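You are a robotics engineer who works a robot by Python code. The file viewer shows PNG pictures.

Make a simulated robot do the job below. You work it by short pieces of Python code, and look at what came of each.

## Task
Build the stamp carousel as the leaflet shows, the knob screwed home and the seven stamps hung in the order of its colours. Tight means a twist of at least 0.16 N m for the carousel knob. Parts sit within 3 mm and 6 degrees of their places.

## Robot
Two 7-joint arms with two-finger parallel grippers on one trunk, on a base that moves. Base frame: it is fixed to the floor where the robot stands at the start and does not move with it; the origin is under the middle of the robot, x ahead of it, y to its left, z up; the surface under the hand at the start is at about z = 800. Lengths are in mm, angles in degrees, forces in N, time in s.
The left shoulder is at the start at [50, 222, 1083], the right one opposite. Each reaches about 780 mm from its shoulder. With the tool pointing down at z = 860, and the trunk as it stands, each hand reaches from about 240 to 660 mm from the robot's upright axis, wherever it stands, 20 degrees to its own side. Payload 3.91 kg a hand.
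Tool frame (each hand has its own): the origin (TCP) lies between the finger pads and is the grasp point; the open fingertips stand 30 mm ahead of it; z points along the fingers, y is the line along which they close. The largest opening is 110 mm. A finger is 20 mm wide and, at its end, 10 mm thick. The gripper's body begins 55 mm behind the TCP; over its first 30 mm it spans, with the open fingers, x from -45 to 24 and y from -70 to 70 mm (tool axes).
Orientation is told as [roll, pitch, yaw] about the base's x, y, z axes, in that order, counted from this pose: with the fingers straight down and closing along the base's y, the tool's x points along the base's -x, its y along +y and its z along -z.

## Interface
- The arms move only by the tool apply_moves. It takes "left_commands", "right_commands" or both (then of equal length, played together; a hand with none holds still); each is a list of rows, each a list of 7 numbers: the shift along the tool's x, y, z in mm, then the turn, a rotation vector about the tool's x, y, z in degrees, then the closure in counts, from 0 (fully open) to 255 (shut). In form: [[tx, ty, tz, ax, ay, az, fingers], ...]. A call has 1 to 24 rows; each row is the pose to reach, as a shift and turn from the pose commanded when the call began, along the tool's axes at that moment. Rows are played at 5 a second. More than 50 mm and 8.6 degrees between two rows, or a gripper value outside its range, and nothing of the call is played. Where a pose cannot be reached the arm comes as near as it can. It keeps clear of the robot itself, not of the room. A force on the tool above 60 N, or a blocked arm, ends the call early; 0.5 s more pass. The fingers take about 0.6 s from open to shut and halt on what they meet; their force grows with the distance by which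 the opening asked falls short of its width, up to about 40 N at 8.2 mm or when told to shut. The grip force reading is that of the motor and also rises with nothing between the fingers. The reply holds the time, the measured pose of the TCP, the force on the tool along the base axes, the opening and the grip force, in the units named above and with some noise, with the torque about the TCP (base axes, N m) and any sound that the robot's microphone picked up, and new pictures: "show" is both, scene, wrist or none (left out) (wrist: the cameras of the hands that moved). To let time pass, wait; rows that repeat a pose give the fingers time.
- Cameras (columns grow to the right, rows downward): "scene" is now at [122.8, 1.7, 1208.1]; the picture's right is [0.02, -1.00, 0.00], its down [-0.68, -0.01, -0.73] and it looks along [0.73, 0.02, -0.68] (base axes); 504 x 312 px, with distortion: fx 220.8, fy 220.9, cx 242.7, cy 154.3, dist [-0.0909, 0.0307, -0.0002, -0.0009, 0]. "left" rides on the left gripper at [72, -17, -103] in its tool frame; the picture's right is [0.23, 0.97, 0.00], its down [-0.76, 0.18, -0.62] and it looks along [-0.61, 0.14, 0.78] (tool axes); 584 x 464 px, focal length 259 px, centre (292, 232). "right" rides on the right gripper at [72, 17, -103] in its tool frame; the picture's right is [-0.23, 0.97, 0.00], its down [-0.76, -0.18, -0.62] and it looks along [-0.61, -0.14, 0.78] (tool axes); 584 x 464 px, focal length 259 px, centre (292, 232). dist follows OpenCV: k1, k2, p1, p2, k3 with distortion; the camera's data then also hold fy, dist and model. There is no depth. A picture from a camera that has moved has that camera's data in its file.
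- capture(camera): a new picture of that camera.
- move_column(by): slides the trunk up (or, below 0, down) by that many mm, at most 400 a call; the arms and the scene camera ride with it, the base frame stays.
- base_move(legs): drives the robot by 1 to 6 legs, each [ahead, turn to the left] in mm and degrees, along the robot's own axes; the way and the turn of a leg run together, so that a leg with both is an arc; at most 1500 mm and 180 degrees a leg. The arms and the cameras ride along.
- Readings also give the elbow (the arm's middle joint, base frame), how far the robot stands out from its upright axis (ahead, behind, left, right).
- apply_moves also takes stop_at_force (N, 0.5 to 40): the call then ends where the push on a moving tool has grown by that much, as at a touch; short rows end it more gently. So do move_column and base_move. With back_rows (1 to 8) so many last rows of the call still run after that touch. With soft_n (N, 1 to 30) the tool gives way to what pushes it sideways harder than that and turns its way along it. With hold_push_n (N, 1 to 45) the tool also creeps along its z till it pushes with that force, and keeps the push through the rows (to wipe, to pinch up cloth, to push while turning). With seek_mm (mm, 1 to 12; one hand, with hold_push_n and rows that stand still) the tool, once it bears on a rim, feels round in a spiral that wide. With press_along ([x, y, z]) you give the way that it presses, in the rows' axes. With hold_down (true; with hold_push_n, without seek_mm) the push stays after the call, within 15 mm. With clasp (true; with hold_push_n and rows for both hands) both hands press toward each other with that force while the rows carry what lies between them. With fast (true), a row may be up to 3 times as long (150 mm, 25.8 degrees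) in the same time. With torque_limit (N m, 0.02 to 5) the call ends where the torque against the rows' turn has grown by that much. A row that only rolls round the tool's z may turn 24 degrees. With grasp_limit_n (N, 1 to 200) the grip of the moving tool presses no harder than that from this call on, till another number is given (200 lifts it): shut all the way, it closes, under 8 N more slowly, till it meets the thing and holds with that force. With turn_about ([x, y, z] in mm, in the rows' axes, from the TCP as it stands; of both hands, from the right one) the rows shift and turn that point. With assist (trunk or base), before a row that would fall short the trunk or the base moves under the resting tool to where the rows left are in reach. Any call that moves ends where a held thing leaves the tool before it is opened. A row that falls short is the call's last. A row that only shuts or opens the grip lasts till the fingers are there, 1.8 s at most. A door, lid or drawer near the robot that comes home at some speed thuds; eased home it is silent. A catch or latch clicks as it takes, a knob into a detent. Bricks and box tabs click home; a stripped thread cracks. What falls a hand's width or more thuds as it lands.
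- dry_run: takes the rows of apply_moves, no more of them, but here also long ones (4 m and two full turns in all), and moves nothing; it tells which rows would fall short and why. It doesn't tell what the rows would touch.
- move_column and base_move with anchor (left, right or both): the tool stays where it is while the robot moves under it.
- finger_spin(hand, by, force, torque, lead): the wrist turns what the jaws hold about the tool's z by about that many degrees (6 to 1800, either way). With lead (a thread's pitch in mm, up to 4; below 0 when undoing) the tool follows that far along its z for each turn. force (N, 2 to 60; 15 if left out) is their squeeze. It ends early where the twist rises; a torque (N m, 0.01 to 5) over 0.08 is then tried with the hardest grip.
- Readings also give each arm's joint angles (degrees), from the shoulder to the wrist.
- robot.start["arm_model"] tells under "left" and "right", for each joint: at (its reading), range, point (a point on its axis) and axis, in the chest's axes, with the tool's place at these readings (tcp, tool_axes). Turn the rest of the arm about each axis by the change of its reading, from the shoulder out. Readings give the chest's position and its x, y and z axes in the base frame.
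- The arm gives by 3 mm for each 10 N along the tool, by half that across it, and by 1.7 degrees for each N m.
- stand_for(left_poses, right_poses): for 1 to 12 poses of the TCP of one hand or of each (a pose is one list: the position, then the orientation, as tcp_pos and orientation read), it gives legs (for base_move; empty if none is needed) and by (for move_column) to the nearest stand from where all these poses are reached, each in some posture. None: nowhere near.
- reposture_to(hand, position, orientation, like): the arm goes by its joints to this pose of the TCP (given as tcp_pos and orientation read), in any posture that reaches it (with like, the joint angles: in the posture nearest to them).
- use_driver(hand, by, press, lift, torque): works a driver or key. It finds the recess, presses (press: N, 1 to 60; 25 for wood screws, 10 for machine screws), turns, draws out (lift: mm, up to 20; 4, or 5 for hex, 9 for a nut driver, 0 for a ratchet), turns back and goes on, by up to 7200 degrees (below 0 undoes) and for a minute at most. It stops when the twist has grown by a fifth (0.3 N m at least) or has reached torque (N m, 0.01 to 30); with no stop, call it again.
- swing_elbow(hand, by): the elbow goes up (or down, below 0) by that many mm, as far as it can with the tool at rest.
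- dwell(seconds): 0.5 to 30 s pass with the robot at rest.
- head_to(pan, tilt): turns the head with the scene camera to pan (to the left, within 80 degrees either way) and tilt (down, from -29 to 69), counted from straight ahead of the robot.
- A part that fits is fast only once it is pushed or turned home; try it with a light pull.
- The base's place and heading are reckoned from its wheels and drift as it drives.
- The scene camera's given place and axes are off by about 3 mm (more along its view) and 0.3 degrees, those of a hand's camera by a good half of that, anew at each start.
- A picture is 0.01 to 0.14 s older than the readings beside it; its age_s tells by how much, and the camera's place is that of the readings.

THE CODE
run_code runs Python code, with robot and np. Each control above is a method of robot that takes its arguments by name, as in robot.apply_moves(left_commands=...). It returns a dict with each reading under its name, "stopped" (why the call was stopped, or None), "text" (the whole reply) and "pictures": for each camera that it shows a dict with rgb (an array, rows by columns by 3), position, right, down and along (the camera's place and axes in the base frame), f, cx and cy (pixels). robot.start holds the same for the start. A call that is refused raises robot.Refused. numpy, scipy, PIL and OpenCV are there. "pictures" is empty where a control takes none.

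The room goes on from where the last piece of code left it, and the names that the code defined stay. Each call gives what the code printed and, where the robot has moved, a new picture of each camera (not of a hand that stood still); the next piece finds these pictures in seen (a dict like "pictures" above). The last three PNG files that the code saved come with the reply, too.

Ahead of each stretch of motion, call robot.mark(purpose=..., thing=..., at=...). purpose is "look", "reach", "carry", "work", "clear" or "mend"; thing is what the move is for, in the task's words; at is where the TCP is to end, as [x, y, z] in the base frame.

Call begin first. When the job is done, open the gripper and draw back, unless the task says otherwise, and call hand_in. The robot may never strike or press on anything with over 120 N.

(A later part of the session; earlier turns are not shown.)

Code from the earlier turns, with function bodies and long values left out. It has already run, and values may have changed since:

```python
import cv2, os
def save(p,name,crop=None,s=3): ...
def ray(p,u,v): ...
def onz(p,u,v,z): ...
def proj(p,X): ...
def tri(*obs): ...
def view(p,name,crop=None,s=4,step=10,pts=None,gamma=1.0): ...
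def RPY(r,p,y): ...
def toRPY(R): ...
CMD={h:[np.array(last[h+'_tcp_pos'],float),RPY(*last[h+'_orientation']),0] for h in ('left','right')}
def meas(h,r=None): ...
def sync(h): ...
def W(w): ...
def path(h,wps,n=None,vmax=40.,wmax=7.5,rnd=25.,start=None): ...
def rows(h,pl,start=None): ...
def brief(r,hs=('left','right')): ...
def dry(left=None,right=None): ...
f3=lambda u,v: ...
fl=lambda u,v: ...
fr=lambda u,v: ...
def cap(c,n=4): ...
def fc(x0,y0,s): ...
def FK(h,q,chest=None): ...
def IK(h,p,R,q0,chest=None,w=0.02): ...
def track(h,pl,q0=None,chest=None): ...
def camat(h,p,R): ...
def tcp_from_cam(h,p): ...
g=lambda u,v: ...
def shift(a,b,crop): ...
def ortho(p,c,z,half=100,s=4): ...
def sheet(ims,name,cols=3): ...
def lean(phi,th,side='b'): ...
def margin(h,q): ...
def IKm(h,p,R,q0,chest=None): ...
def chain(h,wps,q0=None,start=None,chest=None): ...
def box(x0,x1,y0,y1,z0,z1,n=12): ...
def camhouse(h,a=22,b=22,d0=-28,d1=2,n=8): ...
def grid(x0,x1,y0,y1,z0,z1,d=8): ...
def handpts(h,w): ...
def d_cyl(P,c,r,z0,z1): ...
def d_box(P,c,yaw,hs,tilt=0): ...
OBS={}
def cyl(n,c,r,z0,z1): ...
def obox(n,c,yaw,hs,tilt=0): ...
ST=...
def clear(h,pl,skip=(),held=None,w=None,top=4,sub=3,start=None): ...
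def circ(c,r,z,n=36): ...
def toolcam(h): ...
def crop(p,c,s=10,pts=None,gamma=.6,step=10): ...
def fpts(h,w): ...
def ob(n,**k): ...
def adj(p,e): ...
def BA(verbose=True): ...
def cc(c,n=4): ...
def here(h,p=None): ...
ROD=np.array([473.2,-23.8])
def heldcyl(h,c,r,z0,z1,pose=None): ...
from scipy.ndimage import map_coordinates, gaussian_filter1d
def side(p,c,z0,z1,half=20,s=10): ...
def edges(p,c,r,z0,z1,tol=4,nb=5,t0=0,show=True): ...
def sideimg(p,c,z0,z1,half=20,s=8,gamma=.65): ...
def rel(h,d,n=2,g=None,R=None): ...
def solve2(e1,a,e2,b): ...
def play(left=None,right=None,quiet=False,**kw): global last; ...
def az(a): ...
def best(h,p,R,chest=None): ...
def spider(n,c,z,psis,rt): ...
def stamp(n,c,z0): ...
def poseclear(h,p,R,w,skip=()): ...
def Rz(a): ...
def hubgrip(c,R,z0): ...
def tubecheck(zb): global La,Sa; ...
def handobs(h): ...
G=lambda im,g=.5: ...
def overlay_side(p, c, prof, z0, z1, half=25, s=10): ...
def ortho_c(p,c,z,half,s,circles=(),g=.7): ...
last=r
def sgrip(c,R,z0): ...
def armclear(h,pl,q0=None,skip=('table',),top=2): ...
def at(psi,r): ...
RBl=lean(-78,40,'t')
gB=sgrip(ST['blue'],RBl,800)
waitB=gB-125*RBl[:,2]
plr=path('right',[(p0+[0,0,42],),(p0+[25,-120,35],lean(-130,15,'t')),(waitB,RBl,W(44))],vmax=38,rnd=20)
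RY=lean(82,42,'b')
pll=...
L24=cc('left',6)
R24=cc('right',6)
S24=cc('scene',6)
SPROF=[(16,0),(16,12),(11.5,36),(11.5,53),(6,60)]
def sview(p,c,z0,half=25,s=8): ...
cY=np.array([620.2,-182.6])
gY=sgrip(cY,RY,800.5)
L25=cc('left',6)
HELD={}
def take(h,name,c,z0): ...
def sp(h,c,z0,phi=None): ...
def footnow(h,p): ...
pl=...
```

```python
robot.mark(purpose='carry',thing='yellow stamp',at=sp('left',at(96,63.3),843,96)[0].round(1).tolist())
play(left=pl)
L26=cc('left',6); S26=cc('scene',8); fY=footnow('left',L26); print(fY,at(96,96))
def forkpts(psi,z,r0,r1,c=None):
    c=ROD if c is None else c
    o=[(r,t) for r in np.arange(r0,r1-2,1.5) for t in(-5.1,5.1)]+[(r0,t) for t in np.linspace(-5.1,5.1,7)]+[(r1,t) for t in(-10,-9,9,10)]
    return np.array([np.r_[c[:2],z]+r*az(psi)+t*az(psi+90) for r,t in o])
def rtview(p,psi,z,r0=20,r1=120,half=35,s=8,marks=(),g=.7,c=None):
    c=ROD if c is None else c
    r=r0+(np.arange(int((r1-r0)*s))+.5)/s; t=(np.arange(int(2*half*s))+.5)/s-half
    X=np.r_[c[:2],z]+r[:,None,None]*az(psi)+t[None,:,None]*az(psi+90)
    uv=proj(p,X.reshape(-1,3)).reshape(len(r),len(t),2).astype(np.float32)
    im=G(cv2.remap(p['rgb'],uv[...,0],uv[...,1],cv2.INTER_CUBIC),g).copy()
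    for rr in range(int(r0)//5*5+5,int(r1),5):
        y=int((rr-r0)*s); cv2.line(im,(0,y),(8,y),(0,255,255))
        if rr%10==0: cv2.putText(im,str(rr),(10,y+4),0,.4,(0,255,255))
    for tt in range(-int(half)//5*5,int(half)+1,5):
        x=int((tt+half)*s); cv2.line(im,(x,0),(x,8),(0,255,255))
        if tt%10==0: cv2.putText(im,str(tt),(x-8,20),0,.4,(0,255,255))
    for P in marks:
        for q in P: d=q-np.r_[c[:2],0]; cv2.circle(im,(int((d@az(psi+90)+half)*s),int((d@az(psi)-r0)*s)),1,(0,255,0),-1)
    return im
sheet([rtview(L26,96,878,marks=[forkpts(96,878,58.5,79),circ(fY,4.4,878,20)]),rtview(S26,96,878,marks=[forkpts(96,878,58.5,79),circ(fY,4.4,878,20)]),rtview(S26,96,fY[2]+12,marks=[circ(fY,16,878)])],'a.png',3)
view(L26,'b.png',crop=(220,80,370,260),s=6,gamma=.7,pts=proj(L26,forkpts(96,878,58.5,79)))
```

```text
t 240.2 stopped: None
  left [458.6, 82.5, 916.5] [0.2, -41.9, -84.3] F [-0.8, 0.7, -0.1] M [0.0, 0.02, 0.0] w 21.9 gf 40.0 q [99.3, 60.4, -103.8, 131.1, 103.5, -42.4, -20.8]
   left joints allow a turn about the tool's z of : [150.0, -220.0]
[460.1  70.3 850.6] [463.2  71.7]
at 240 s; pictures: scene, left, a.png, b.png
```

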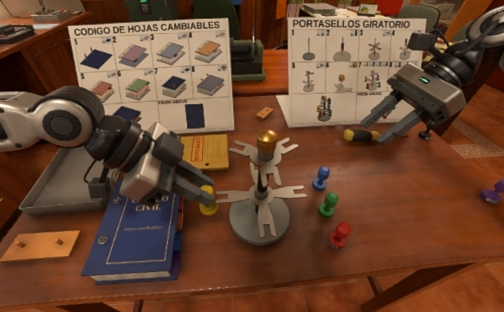

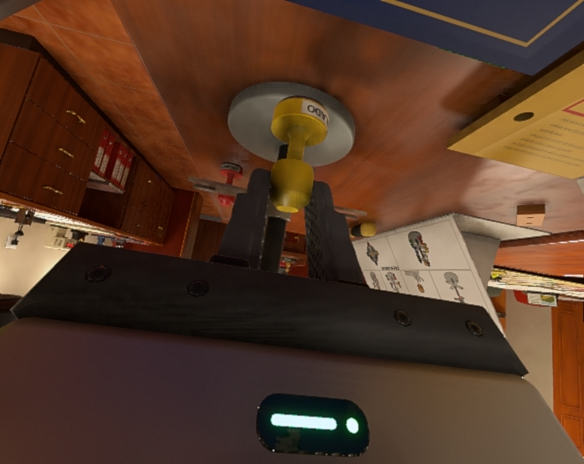

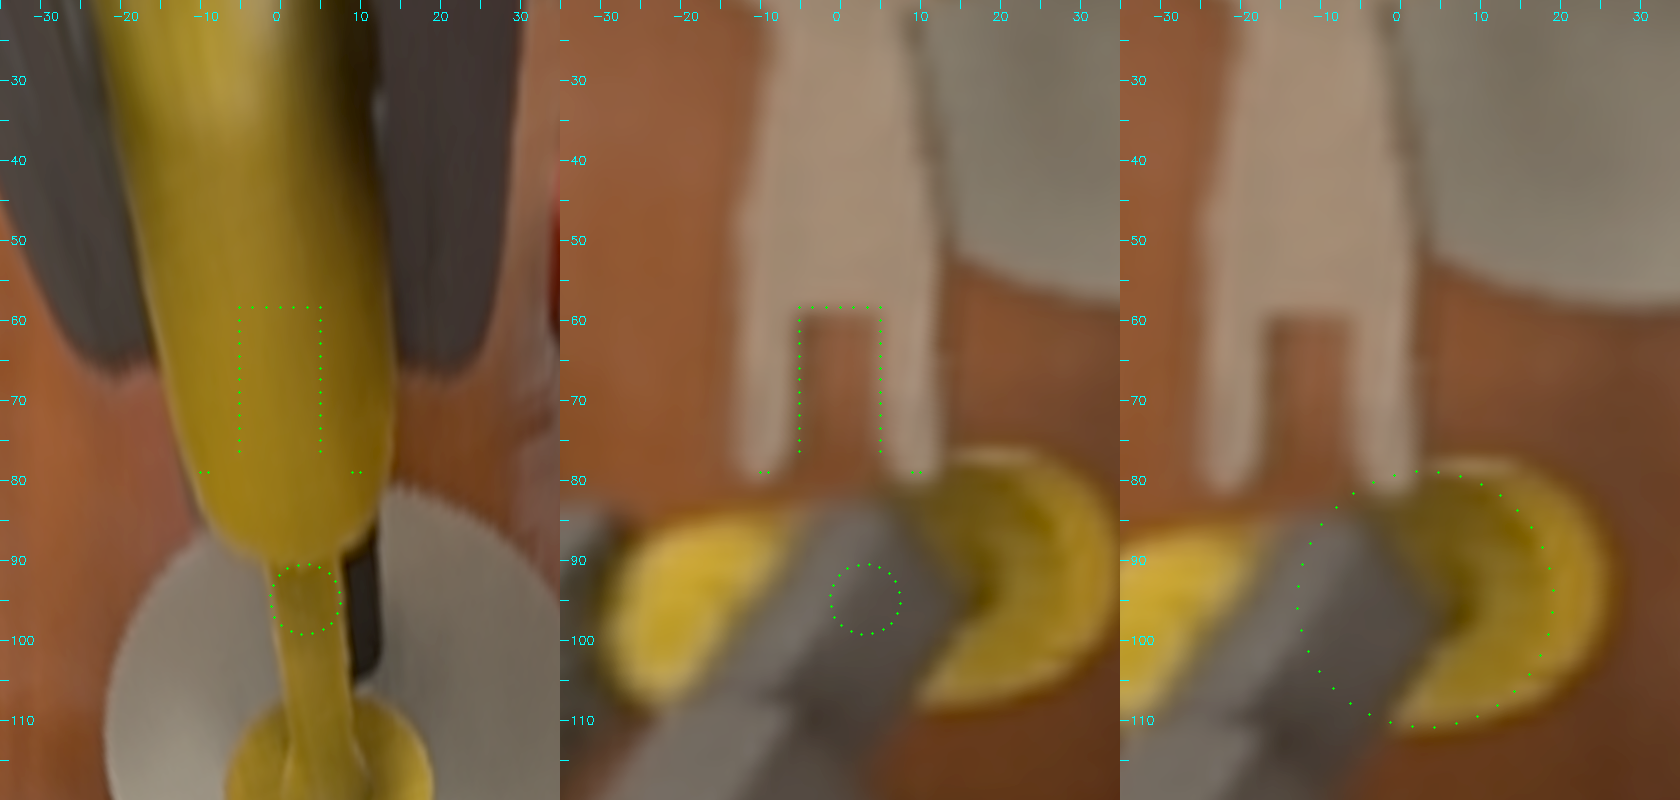

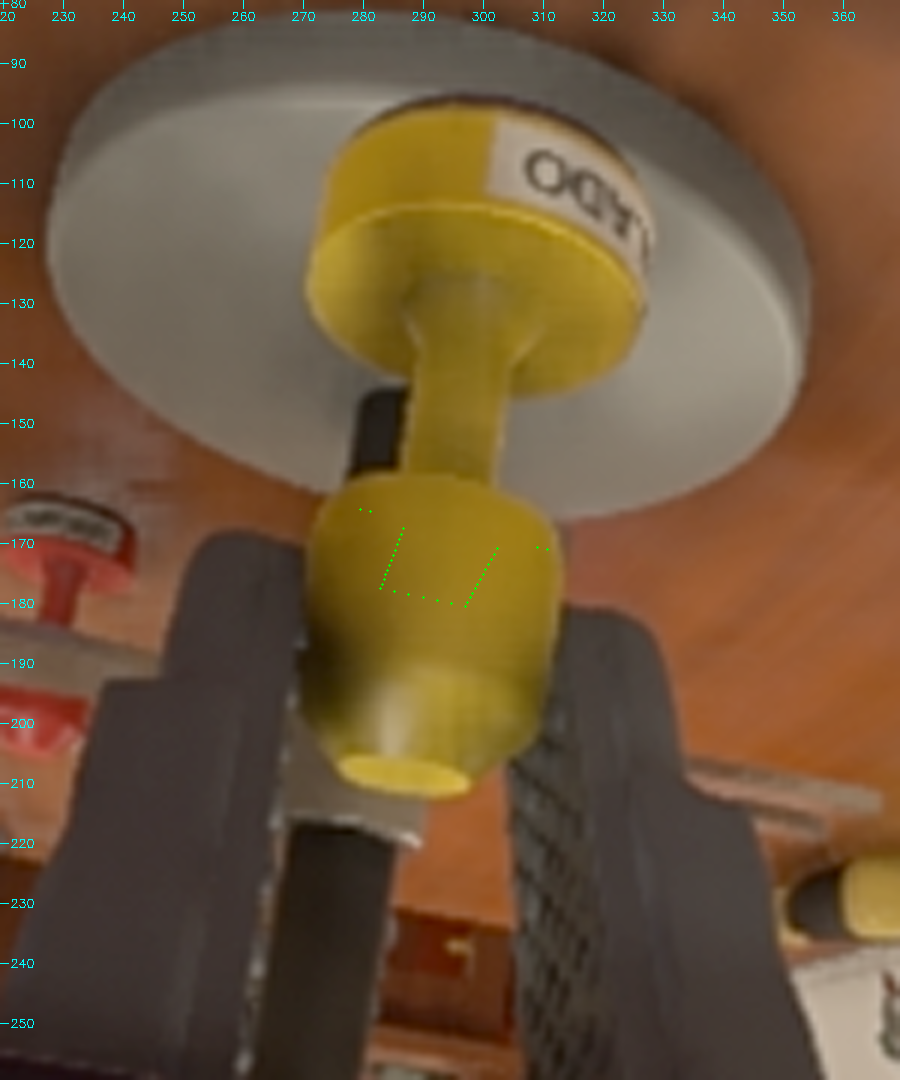

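```python
edges(L26,ROD,8.7,900,915,tol=2,nb=3); print(L26['position'])
def spiderfit(p,z,psis,r0,r1,show=None,c0=None,free_z=False):
    """fit centre and turn of a spider to the picture's edges along the prongs"""
    c0=ROD if c0 is None else c0
    im=cv2.GaussianBlur(p['rgb'].astype(np.float32),(0,0),.6)
    gx=np.stack([cv2.Sobel(im[...,k],cv2.CV_32F,1,0) for k in range(3)],-1);gy=np.stack([cv2.Sobel(im[...,k],cv2.CV_32F,0,1) for k in range(3)],-1)
    mag=np.sqrt((gx**2+gy**2).sum(-1))**.7
    loc=np.array([(r,t) for r in np.arange(r0+1,r1-3,1.) for t in(-5.1,5.1,-12.5,12.5)]+[(r0,t) for t in np.linspace(-4,4,16)])
    def P(x): return np.vstack([np.r_[c0[0]+x[0],c0[1]+x[1],z]+loc[:,:1]*az(a+x[2])+loc[:,1:]*az(a+x[2]+90) for a in psis])
    def sc(x):
        uv=proj(p,P(x)); return -map_coordinates(mag,[uv[:,1],uv[:,0]],order=1).mean()
    from scipy.optimize import minimize
    b=min([minimize(sc,[dx,0,da],method='Nelder-Mead',options=dict(initial_simplex=np.array([dx,0,da])+np.vstack([np.zeros(3),np.eye(3)]),xatol=.02,fatol=1e-3)) for da in(-4,-2,0,2,4) for dx in(-1.5,1.5)],key=lambda s:s.fun)
    print('spider shift',np.round(b.x[:2],2).tolist(),'turn %.2f'%b.x[2],'score %.1f'%-b.fun); return b.x
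spiderfit(S24,878,[96,186,276],58.5,79); spiderfit(S26,878,[96,186,276],58.5,79); spiderfit(S26,972.5,[66,186,306],34.8,56)
sheet([ortho(S26,ROD,878,100,4),ortho(L26,ROD,878,100,4)],'a.png',2)
```

```text
e [-0.98, -0.18] z,centre,width [[912.5, 0.16, 16.37], [907.5, -0.62, 18.6], [902.5, -0.01, 16.64]]
[431.6 203.7 945.5]
spider shift [-0.04, -0.19] turn -0.32 score 49.5
spider shift [0.15, -0.22] turn -0.34 score 53.2
spider shift [-0.04, -1.24] turn -0.18 score 62.0
at 240 s; pictures: a.png
```

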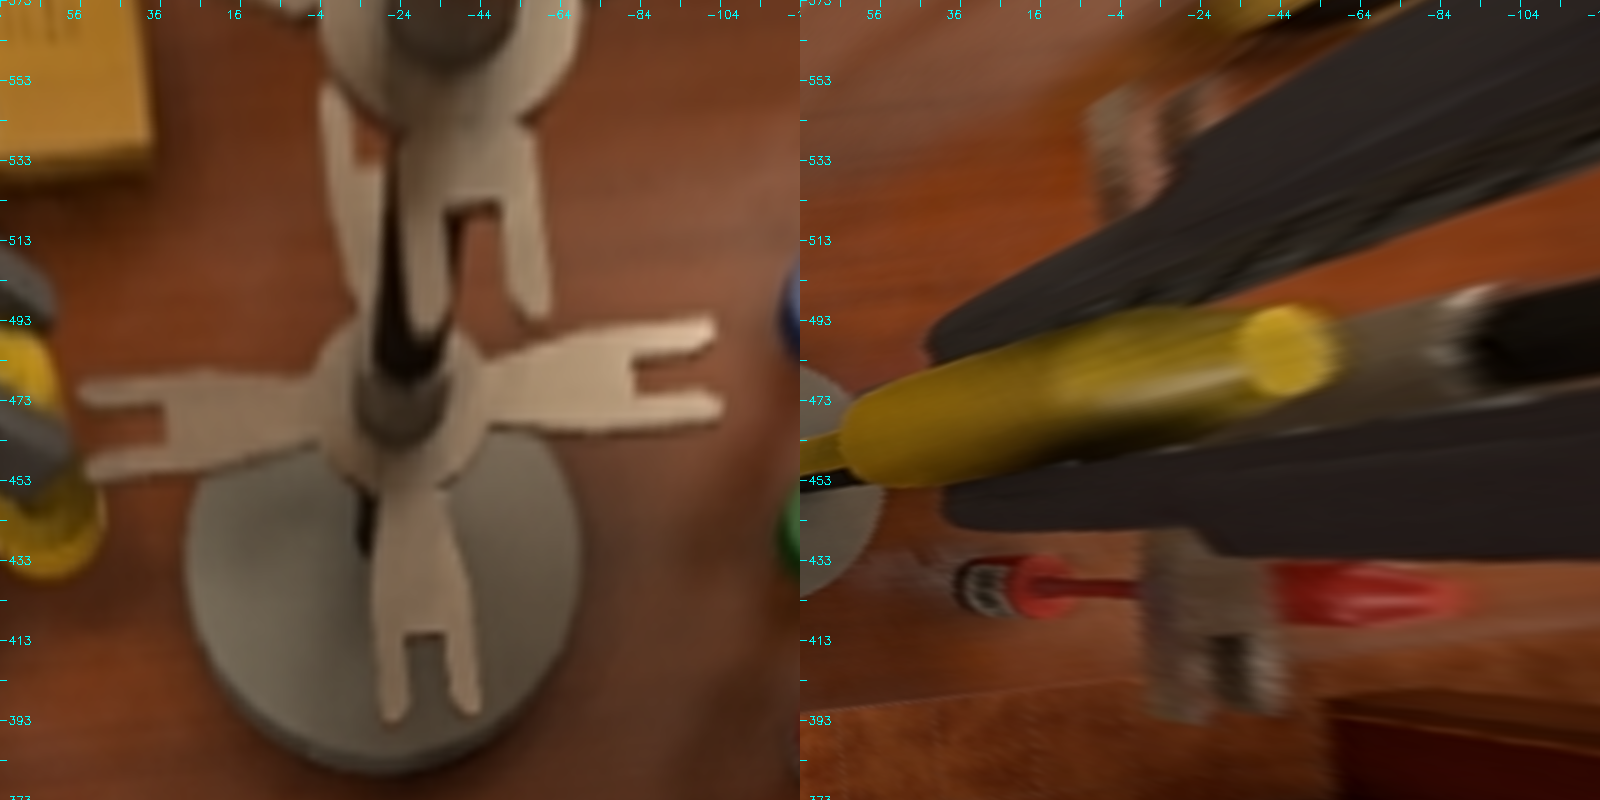

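```python
here('left',L26)
def hang(h,psi,r_from,r_in,z_in,z_end,c=None,t=0.,stop=4):
    c=ROD if c is None else c
    H=HELD[h]; R=CMD[h][1]; f=lambda r,z:(np.r_[c[:2],z]+r*az(psi)+t*az(psi+90)-R@H['foot'],R,255)
    rs=[r_from-3,r_from-7,r_from-12]+list(np.linspace(r_from-12,r_in+2.5,5)[1:])
    pl=[f(r,z_in) for r in rs]+[f(r_in+.5,z_in-1),f(r_in,(z_in+z_end)/2),f(r_in,z_end)]
    return play(**{h:pl},stop_at_force=stop)
r=hang('left',96,95,63.6,850.5,843.8)
L27=cc('left',6); S27=cc('scene',8); fY=footnow('left',L27); print(fY,at(96,63.6)); spiderfit(S27,878,[186,276],58.5,79)
sheet([rtview(S27,96,878,marks=[forkpts(96,878,58.5,79),circ(fY,4.4,878,20)]),rtview(S27,96,fY[2]+12,marks=[circ(fY,16,878)]),sview(L27,fY,fY[2])],'a.png',3)
```

```text
here left off [-3.1 -0.9 -0. ] [-0.5 -0.1 -0. ]
t 242.5 stopped: None
  left [467.1, 51.9, 909.9] [0.2, -41.9, -84.3] F [0.0, 0.3, 0.1] M [0.01, -0.02, 0.01] w 21.9 gf 39.9 q [98.1, 53.1, -103.8, 128.6, 98.7, -40.0, -14.2]
   left joints allow a turn about the tool's z of : [160.0, -230.0]
[470.   39.6 842.7] [466.6  39.5]
spider shift [0.81, -0.56] turn -1.69 score 57.3
at 243 s; pictures: scene, left, a.png
```

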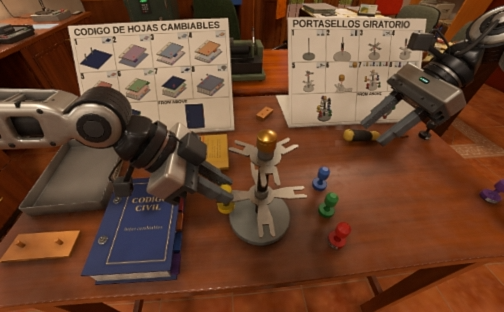

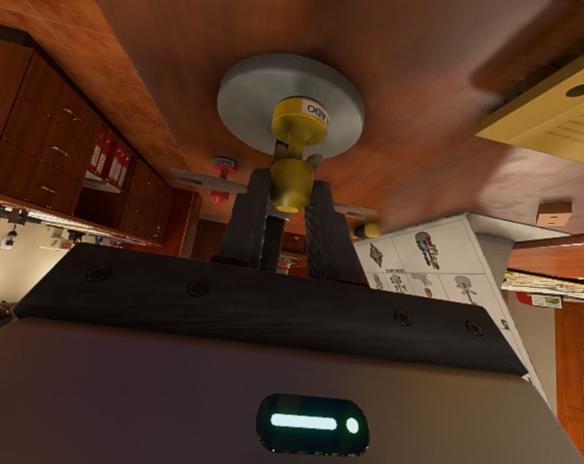

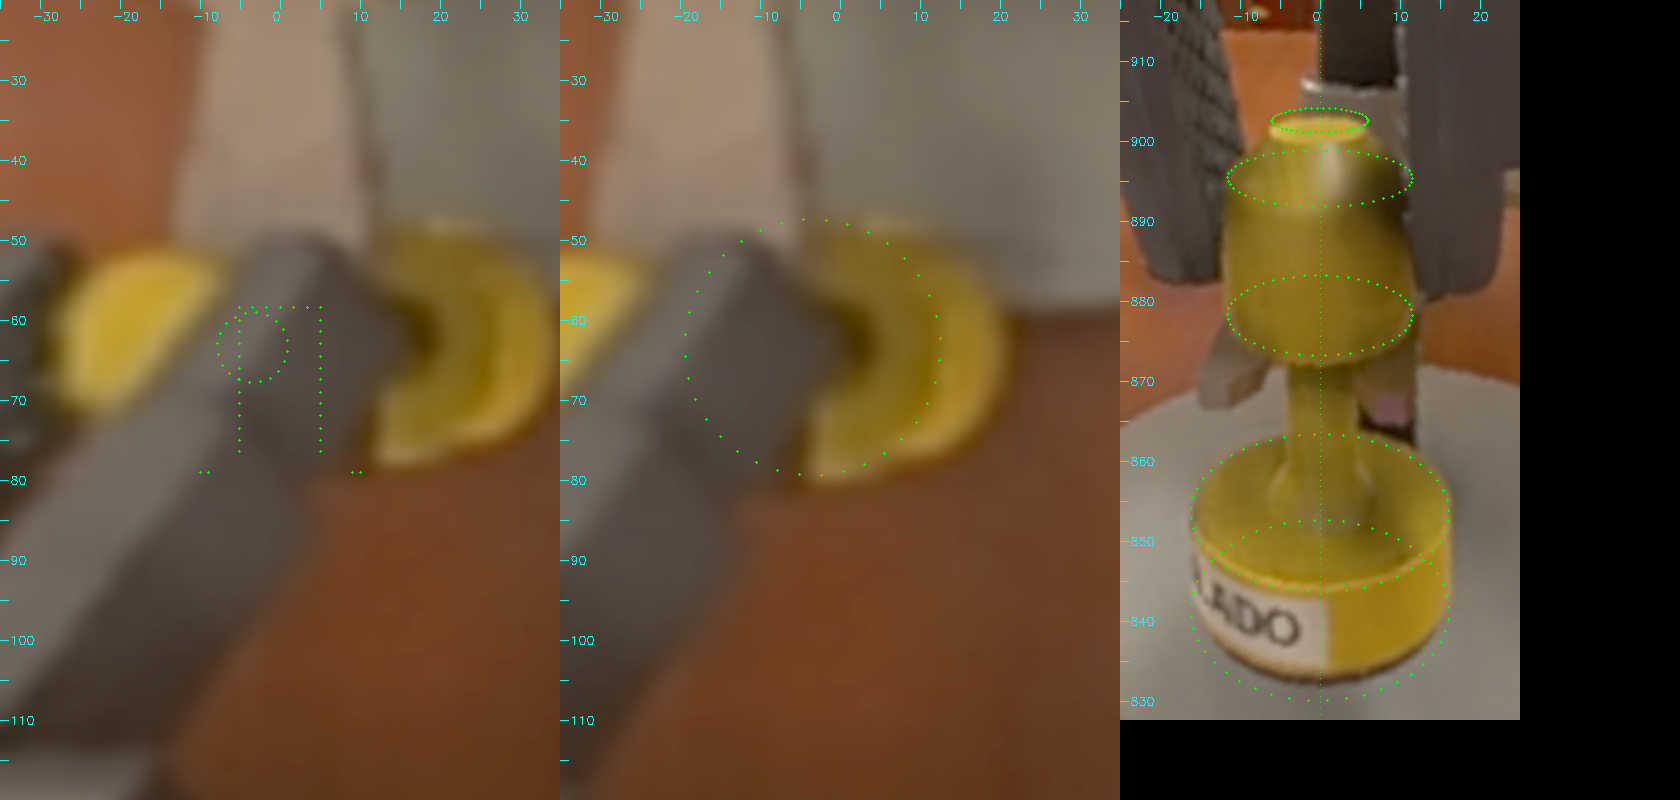

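```python
def letgo(h,back,w2=44):
    p0,R,_=CMD[h]; a=[(p0.copy(),R,W(28))]
    a+=[(p0-2*R[:,2],R,W(35))]
    return a
here('left',L27)
a=letgo('left',0); p0,R,_=a[-1]
b=path('left',[(p0-35*R[:,2],R,W(40)),(p0-140*R[:,2],R,W(46))],start=list(a[-1]),vmax=38)
robot.mark(purpose='clear',thing='yellow stamp',at=b[-1][0].round(1).tolist())
play(left=a+b)
stamp('yellow',at(94.6,63.5),843); handobs('left')
here('right',R24); CMD['right'][1]=RBl
preB=gB-40*RBl[:,2]
robot.mark(purpose='reach',thing='blue stamp',at=gB.round(1).tolist())
play(right=path('right',[(preB,RBl,W(44))],vmax=35))
L28=cc('left',8); R28=cc('right',6); S28=cc('scene',8); here('right',R28); spiderfit(S28,878,[186,276],58.5,79)
def topview(p,c,z0,half=22,s=12): return ortho_c(p,c,z0+53,half,s,[(c[0],c[1],11.5)])
sheet([sideimg(L28,ROD,955,1025,half=25,s=10),sview(L28,at(95,63.5),843),topview(R28,ST['blue'],800)],'a.png',3)
```

```text
here left off [ 3.4  0.2 -1.1] [-0. -0. -0.]
t 245.0 stopped: None
  left [452.5, 147.4, 1017.0] [0.5, -42.1, -84.5] F [0.1, 0.1, -0.3] M [0.04, -0.05, 0.01] w 46.1 gf 0.1 q [109.1, 72.9, -91.9, 128.6, 124.7, -61.8, -31.0]
   left joints allow a turn about the tool's z of : [140.0, -210.0]
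here right off [ 1.9 -0.2 -0.9] [-0.   0.3 -0. ]
t 246.4 stopped: None
  right [559.2, -199.2, 899.3] [-0.3, 39.8, -78.1] F [-0.7, 0.8, 0.1] M [-0.01, -0.01, 0.0] w 43.2 gf 0.1 q [80.4, 58.6, -82.2, 93.8, -57.4, 75.7, -71.9]
   right joints allow a turn about the tool's z of : [270.0, -100.0]
here right off [-1.7  0.9  0.1] [-0.1  0.3  0. ]
spider shift [1.02, -0.65] turn -1.76 score 54.9
at 246 s; pictures: scene, right, left, a.png
```

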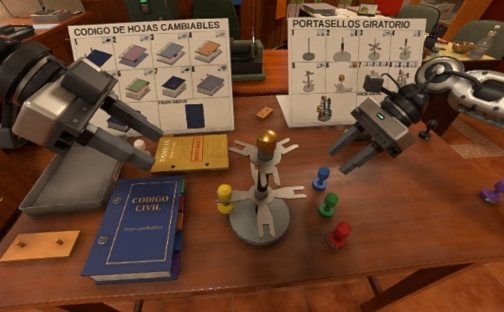

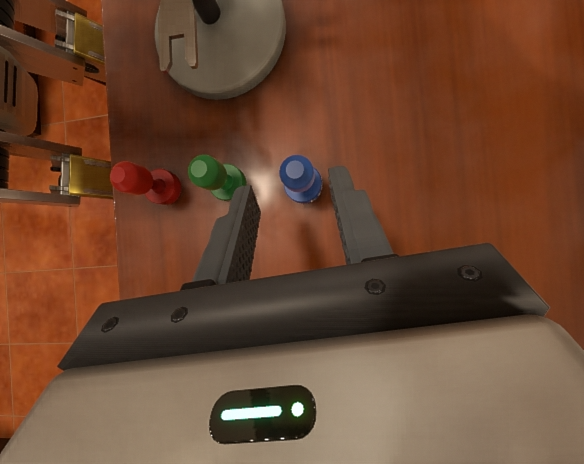

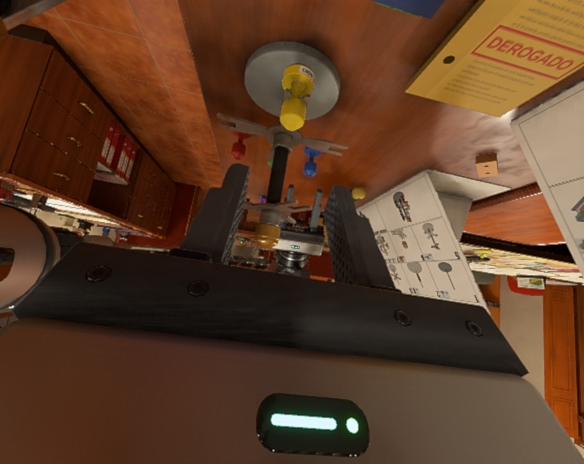

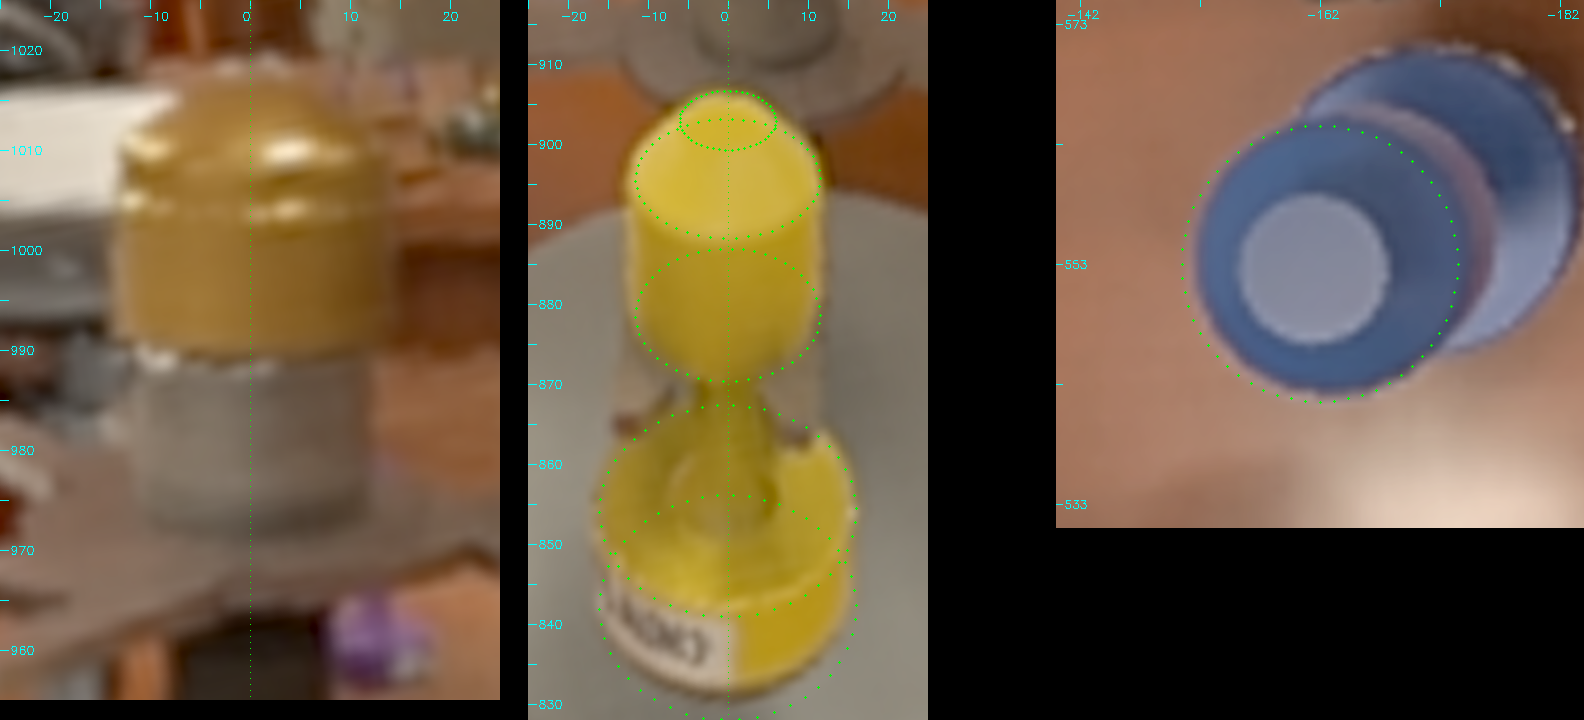

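```python
def grab(h,name,c,R,z0=800):
    g=sgrip(c,R,z0); pl=path(h,[(g,R,W(33))],vmax=18)
    play(**{h:pl+[(g,R,255)]*2})
    assert 20<last[h+'_gripper_width']<24.5
    p=cc(h,6); here(h,p); return p
R29=grab('right','blue',(553.3,-163.2),RBl)
def topfit(p,c,z0,show=True):
    """centre of the flat top of a stamp's handle (r about 6) by edge contrast"""
    im=cv2.GaussianBlur(p['rgb'].astype(np.float32),(0,0),.5)
    def sc(x):
        A=proj(p,circ(x[:2],x[2]-.6,z0+60,48));B=proj(p,circ(x[:2],x[2]+.6,z0+60,48))
        v=lambda U:np.stack([map_coordinates(im[...,k],[U[:,1],U[:,0]],order=1) for k in range(3)],1)
        return -np.sqrt(np.linalg.norm(v(A)-v(B),axis=1)).mean()+.5*(x[2]-5.7)**2
    from scipy.optimize import minimize
    b=min([minimize(sc,[c[0]+dx,c[1]+dy,5.7],method='Nelder-Mead',options=dict(initial_simplex=np.array([c[0]+dx,c[1]+dy,5.7])+np.vstack([np.zeros(3),.7*np.eye(3)]))) for dx in(-2.5,0,2.5) for dy in(-2.5,0,2.5)],key=lambda s:s.fun)
    if show: print('top',np.round(b.x,2).tolist(),'score %.1f'%-b.fun)
    return b.x[:2]
print(topfit(R28,ST['blue'],800)); cB=topfit(R29,ST['blue'],800)
take('right','blue',cB,800)
pl=path('right',[sp('right',(556,-160),850),sp('right',at(-28,130),862,-55),sp('right',at(1,104),851,-38),sp('right',at(4.5,95),850.5,-38)],vmax=32,rnd=18)
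clear('right',pl,held=HELD['right']['pts'],w=22,skip=[('held','table')],top=6); armclear('right',pl); dry(right=pl+[sp('right',at(4.5,63),843,-38)+(255,)])
sheet([ortho_c(R29,cB,860,22,12,[(*cB,5.7)])],'a.png',1)
```

```text
t 248.1 stopped: None
  right [556.0, -175.1, 867.6] [-0.2, 39.8, -78.1] F [0.3, -0.5, 0.1] M [-0.01, -0.02, -0.03] w 22.0 gf 40.3 q [79.0, 56.3, -85.8, 95.2, -59.0, 69.8, -71.4]
   left_mean force : [-0.23, -0.1, 0.27]
   right_mean force : [-0.23, -0.42, 0.02]
   right joints allow a turn about the tool's z of : [270.0, -100.0]
here right off [0.3 1.  0.1] [-0.1  0.3  0.1]
top [553.33, -163.37, 5.9] score 8.4
[ 553.3 -163.4]
top [553.69, -162.3, 5.94] score 10.1
clear right 9 [(('held', 'loarm0'), (9.7, 8)), (('finger', 'loarm0'), (11.8, 8)), (('finger', 'green'), (31.2, 0)), (('held', 'green'), (36.7, 0)), (('held', 'base'), (37.5, 8)), (('held', 'booklet'), (37.9, 8))]
  arm right q [ 88.  17. -88.  62. -53.  95. -94.] margin 19 err 0.0 [(('fore', 'uparm2'), (112, 8)), (('fore', 'knob'), (133, 8))]
every row is in reach
at 248 s; pictures: scene, right, a.png
```

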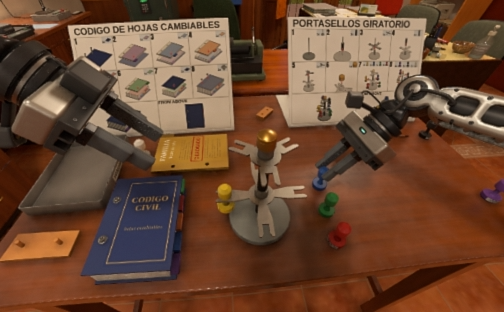

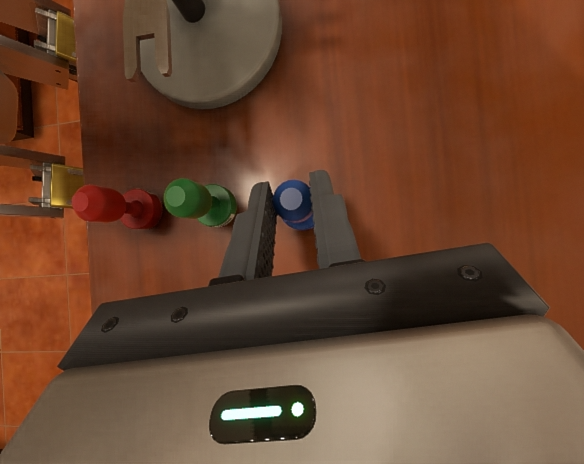

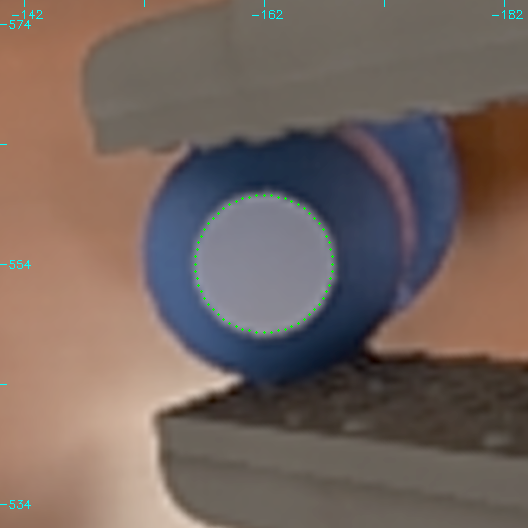

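```python
robot.mark(purpose='carry',thing='blue stamp',at=sp('right',at(4.5,63.3),843,-38)[0].round(1).tolist())
play(right=pl)
R30=cc('right',6); here('right',R30); fB=footnow('right',R30); print(fB,at(4.5,95)); topfit(R30,fB,fB[2])
sheet([rtview(R30,4.5,878,r0=0,half=40,s=7,marks=[forkpts(4.5,878,58.5,79),circ(fB,4.4,878,20),circ(ROD,23,878)])],'a.png',1)
```

```text
t 250.3 stopped: None
  right [575.8, -25.9, 918.9] [-0.3, 39.9, -38.8] F [0.9, -0.4, -0.2] M [0.02, -0.03, 0.0] w 22.0 gf 40.2 q [85.9, 17.3, -84.0, 62.9, -55.9, 96.0, -93.0]
   right joints allow a turn about the tool's z of : [290.0, -80.0]
here right off [ 0.1 -2.   1.6] [-0.   0.1 -0.1]
[568.  -18.4 852.1] [567.9 -16.3]
top [568.05, -18.38, 5.96] score 10.2
at 250 s; pictures: scene, right, a.png
```

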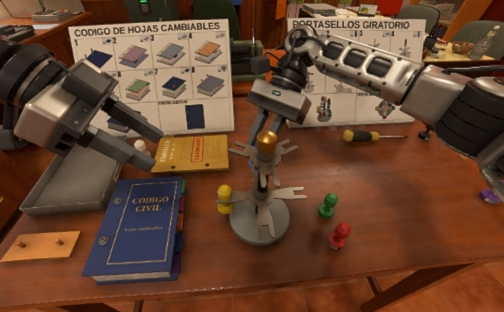

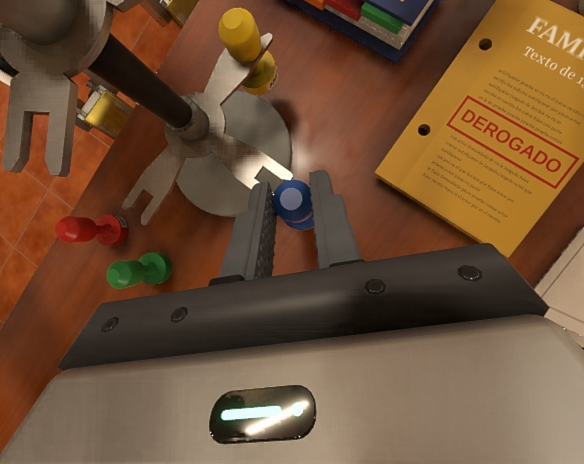

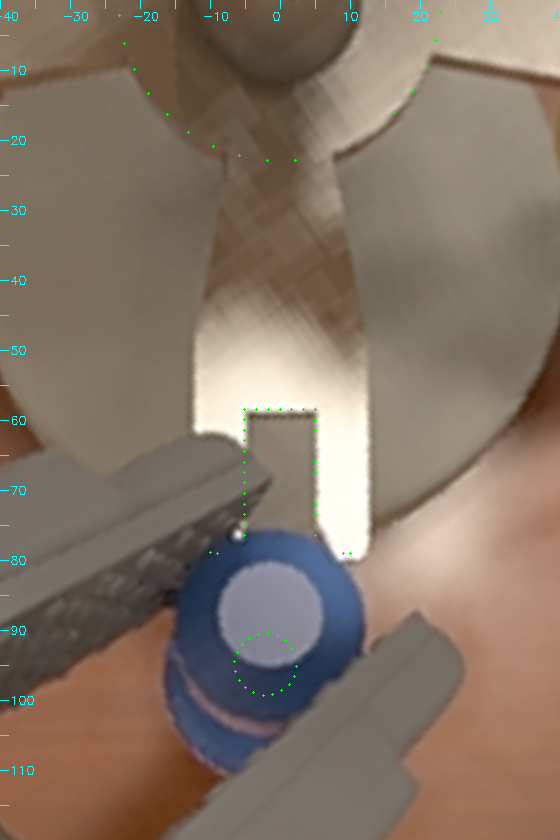

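```python
def hang(h,psi,r_from,r_in,z_in,z_end,c=None,t=0.,t_end=None,stop=4):
    c=ROD if c is None else c; t_end=t if t_end is None else t_end
    H=HELD[h]; R=CMD[h][1]; f=lambda r,z,t:(np.r_[c[:2],z]+r*az(psi)+t*az(psi+90)-R@H['foot'],R,255)
    rs=[r_from-3,r_from-7,r_from-12]+list(np.linspace(r_from-12,r_in+2.5,5)[1:])
    pl=[f(r,z_in,t+(t_end-t)*k) for r,k in zip(rs,[0,0,0,0,0,.3,.65])]+[f(r_in+.5,z_in-1,t_end),f(r_in,(z_in+z_end)/2,t_end),f(r_in,z_end,t_end)]
    return play(**{h:pl},stop_at_force=stop)
r=hang('right',4.5,95,63.5,850.5,843.3,t_end=1.5)
R31=cc('right',6); here('right',R31); fB=footnow('right',R31); print(fB,at(6,63.5)); x=spiderfit(R31,878,[276],58.5,79); S31=cc('scene',8); spiderfit(S31,878,[186,276],58.5,79); L31=cc('left',8)
sheet([rtview(R31,6,878,r0=0,half=40,s=7,marks=[forkpts(6,878,58.5,79),circ(fB,4.4,878,20),circ(ROD,23,878)]),sview(L31,fB,fB[2],s=9)],'a.png',2)
```

```text
t 252.7 stopped: None
  right [544.9, -25.0, 910.5] [-0.3, 39.9, -38.8] F [0.5, 0.2, 0.7] M [0.0, -0.02, -0.01] w 22.0 gf 40.3 q [84.1, 22.2, -83.9, 74.7, -56.4, 91.4, -87.8]
   right joints allow a turn about the tool's z of : [290.0, -90.0]
here right off [ 0.2 -0.   0.7] [ 0.1  0.1 -0.1]
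[536.6 -17.2 844.1] [536.4 -17.2]
spider shift [-0.22, 0.05] turn -0.72 score 45.8
spider shift [0.31, -0.3] turn -0.80 score 46.5
at 253 s; pictures: scene, right, a.png
```

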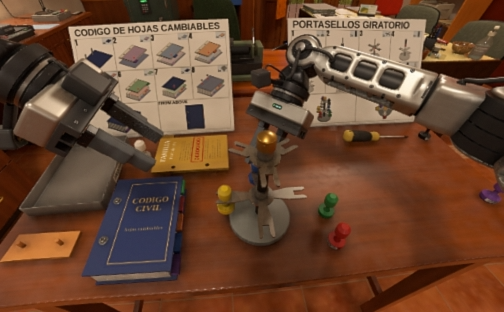

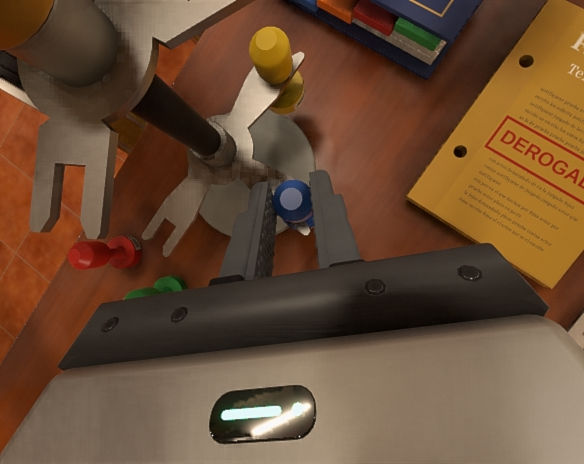

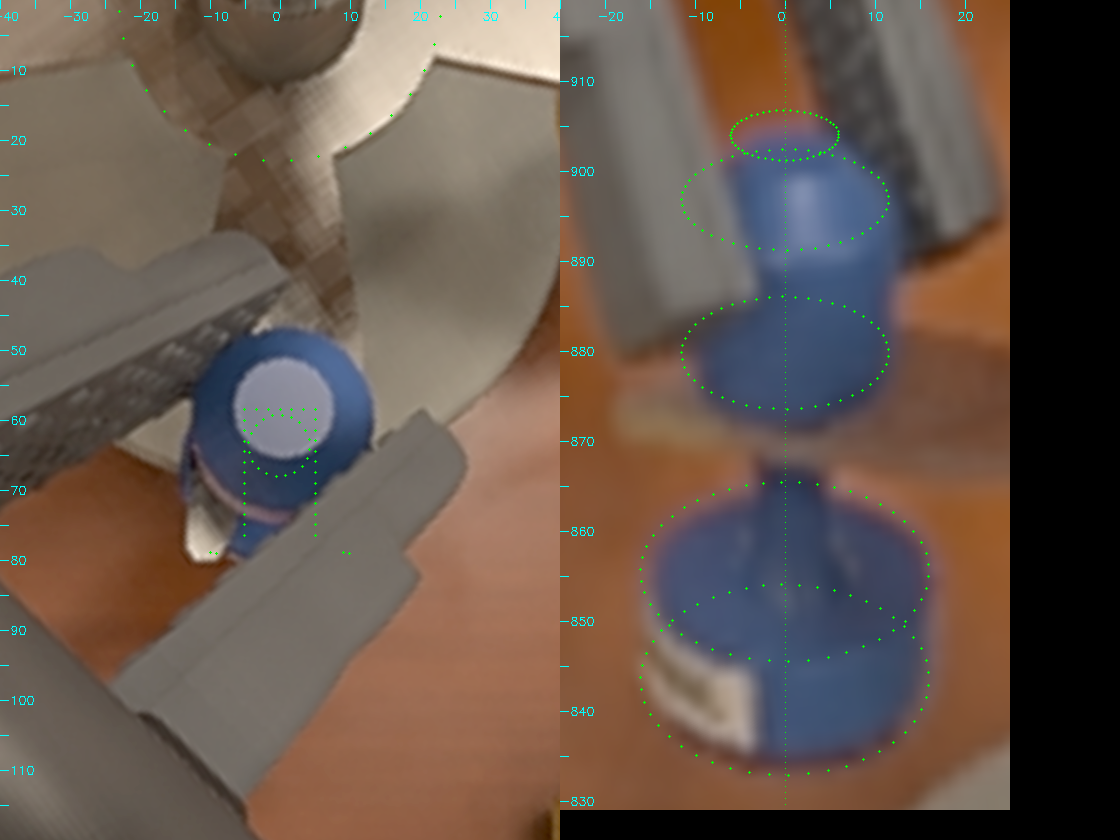

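```python
stamp('blue',at(5.3,63.6),843)
RG=lean(-84.7,40,'t'); gG=sgrip(ST['green'],RG,800); preG=gG-40*RG[:,2]
a=letgo('right',0); p0,R,_=a[-1]
b=path('right',[(p0-50*R[:,2],R,W(40)),([545,-165,945],lean(-65,40,'t'),W(44)),(preG-22*RG[:,2],RG),(preG,)],start=list(a[-1]),vmax=35,rnd=18)
clear('right',b,start=a[-1],top=6); armclear('right',b); dry(right=a+b)
robot.mark(purpose='clear',thing='blue stamp',at=(p0-50*R[:,2]).round(1).tolist())
play(right=a,quiet=True)
robot.mark(purpose='reach',thing='green stamp',at=gG.round(1).tolist())
play(right=b)
R32=cc('right',6); here('right',R32); cG=topfit(R32,ST['green'],800); S32=cc('scene',8); spiderfit(S32,878,[186,276],58.5,79)
sheet([ortho_c(R32,cG,860,22,12,[(*cG,5.9)])],'a.png',1)
```

```text
clear right 10 [(('finger', 'blue'), (6.1, 0)), (('finger', 'loarm0'), (8.9, 0)), (('body', 'uparm2'), (20.4, 0)), (('finger', 'green'), (23.0, 9)), (('finger', 'loplate'), (25.9, 0)), (('finger', 'lohub'), (26.1, 0))]
  arm right q [ 83.  72. -88. 115. -59.  65. -62.] margin 18 err 0.0 [(('fore', 'uparm2'), (108, 0)), (('fore', 'knob'), (128, 0))]
every row is in reach
t 256.0 stopped: None
  right [488.6, -199.9, 895.7] [0.6, 40.0, -84.2] F [0.6, 0.3, -0.5] M [0.0, 0.04, 0.01] w 44.1 gf 0.1 q [76.4, 72.7, -81.5, 115.2, -61.4, 64.9, -61.7]
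   right joints allow a turn about the tool's z of : [240.0, -110.0]
here right off [-0.4 -0.6 -2.3] [ 0.2 -0.4  0.2]
top [485.42, -162.55, 5.89] score 7.8
spider shift [0.41, -0.38] turn -1.07 score 53.7
at 256 s; pictures: scene, right, a.png
```

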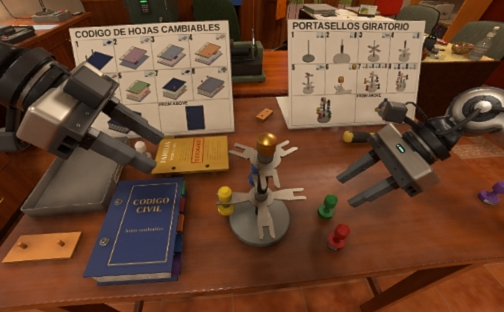

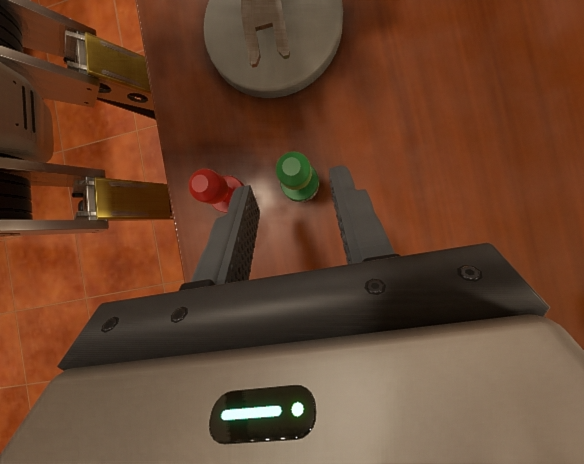

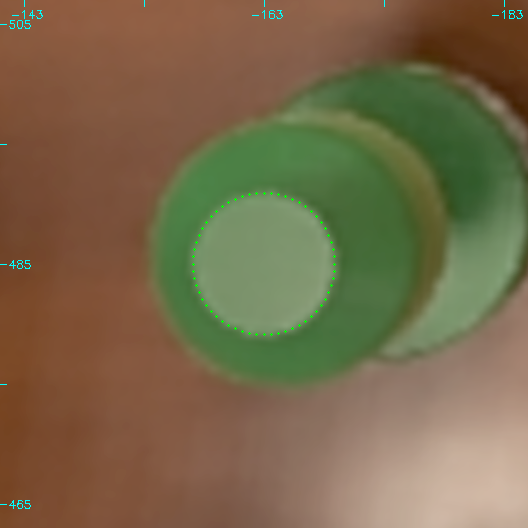

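```python
R33=grab('right','green',cG,RG); cG=topfit(R33,cG,800); take('right','green',cG,800)
pl=path('right',[sp('right',cG+[0,3],838),sp('right',at(275.2,110),851,-84.8),sp('right',at(275.2,95),850.5,-84.8)],vmax=25,rnd=14)
clear('right',pl,held=HELD['right']['pts'],w=22,skip=[('held','table')],top=4)
robot.mark(purpose='carry',thing='green stamp',at=sp('right',at(275.5,63.5),843,-84.8)[0].round(1).tolist())
play(right=pl)
R34=cc('right',6); here('right',R34); fG=footnow('right',R34); print(fG,at(275.2,95)); topfit(R34,fG,fG[2])
sheet([rtview(R34,275.2,878,r0=0,half=40,s=7,marks=[forkpts(275.2,878,58.5,79),circ(fG,4.4,878,20),circ(ROD,23,878)])],'a.png',1)
```

```text
t 257.8 stopped: None
  right [486.7, -174.0, 867.8] [-0.2, 40.0, -84.7] F [-0.1, 0.7, 0.5] M [0.0, -0.01, 0.02] w 21.7 gf 39.7 q [73.4, 68.7, -83.5, 115.6, -65.5, 60.1, -59.1]
   left_mean force : [-0.31, 0.5, 0.41]
   right_mean force : [-0.57, 0.71, 0.6]
   right joints allow a turn about the tool's z of : [250.0, -110.0]
here right off [0.4 1.5 0.2] [0.2 0.3 0.1]
top [485.92, -161.54, 5.96] score 10.0
clear right 5 [(('held', 'loarm3'), (9.6, 4)), (('finger', 'loarm3'), (18.4, 4)), (('finger', 'red'), (24.5, 0)), (('held', 'red'), (31.9, 0))]
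t 259.3 stopped: None
  right [481.1, -128.4, 918.6] [0.0, 40.0, -85.1] F [0.4, -0.3, 0.2] M [0.03, -0.02, -0.02] w 21.7 gf 39.9 q [79.1, 63.4, -80.2, 120.0, -67.1, 62.1, -45.1]
   right joints allow a turn about the tool's z of : [220.0, -130.0]
here right off [-0.3  0.3 -0.1] [-0.1 -0.1  0. ]
[ 481.7 -118.2  850.3] [ 481.8 -118.4]
top [481.55, -118.1, 5.95] score 9.2
at 259 s; pictures: scene, right, a.png
```

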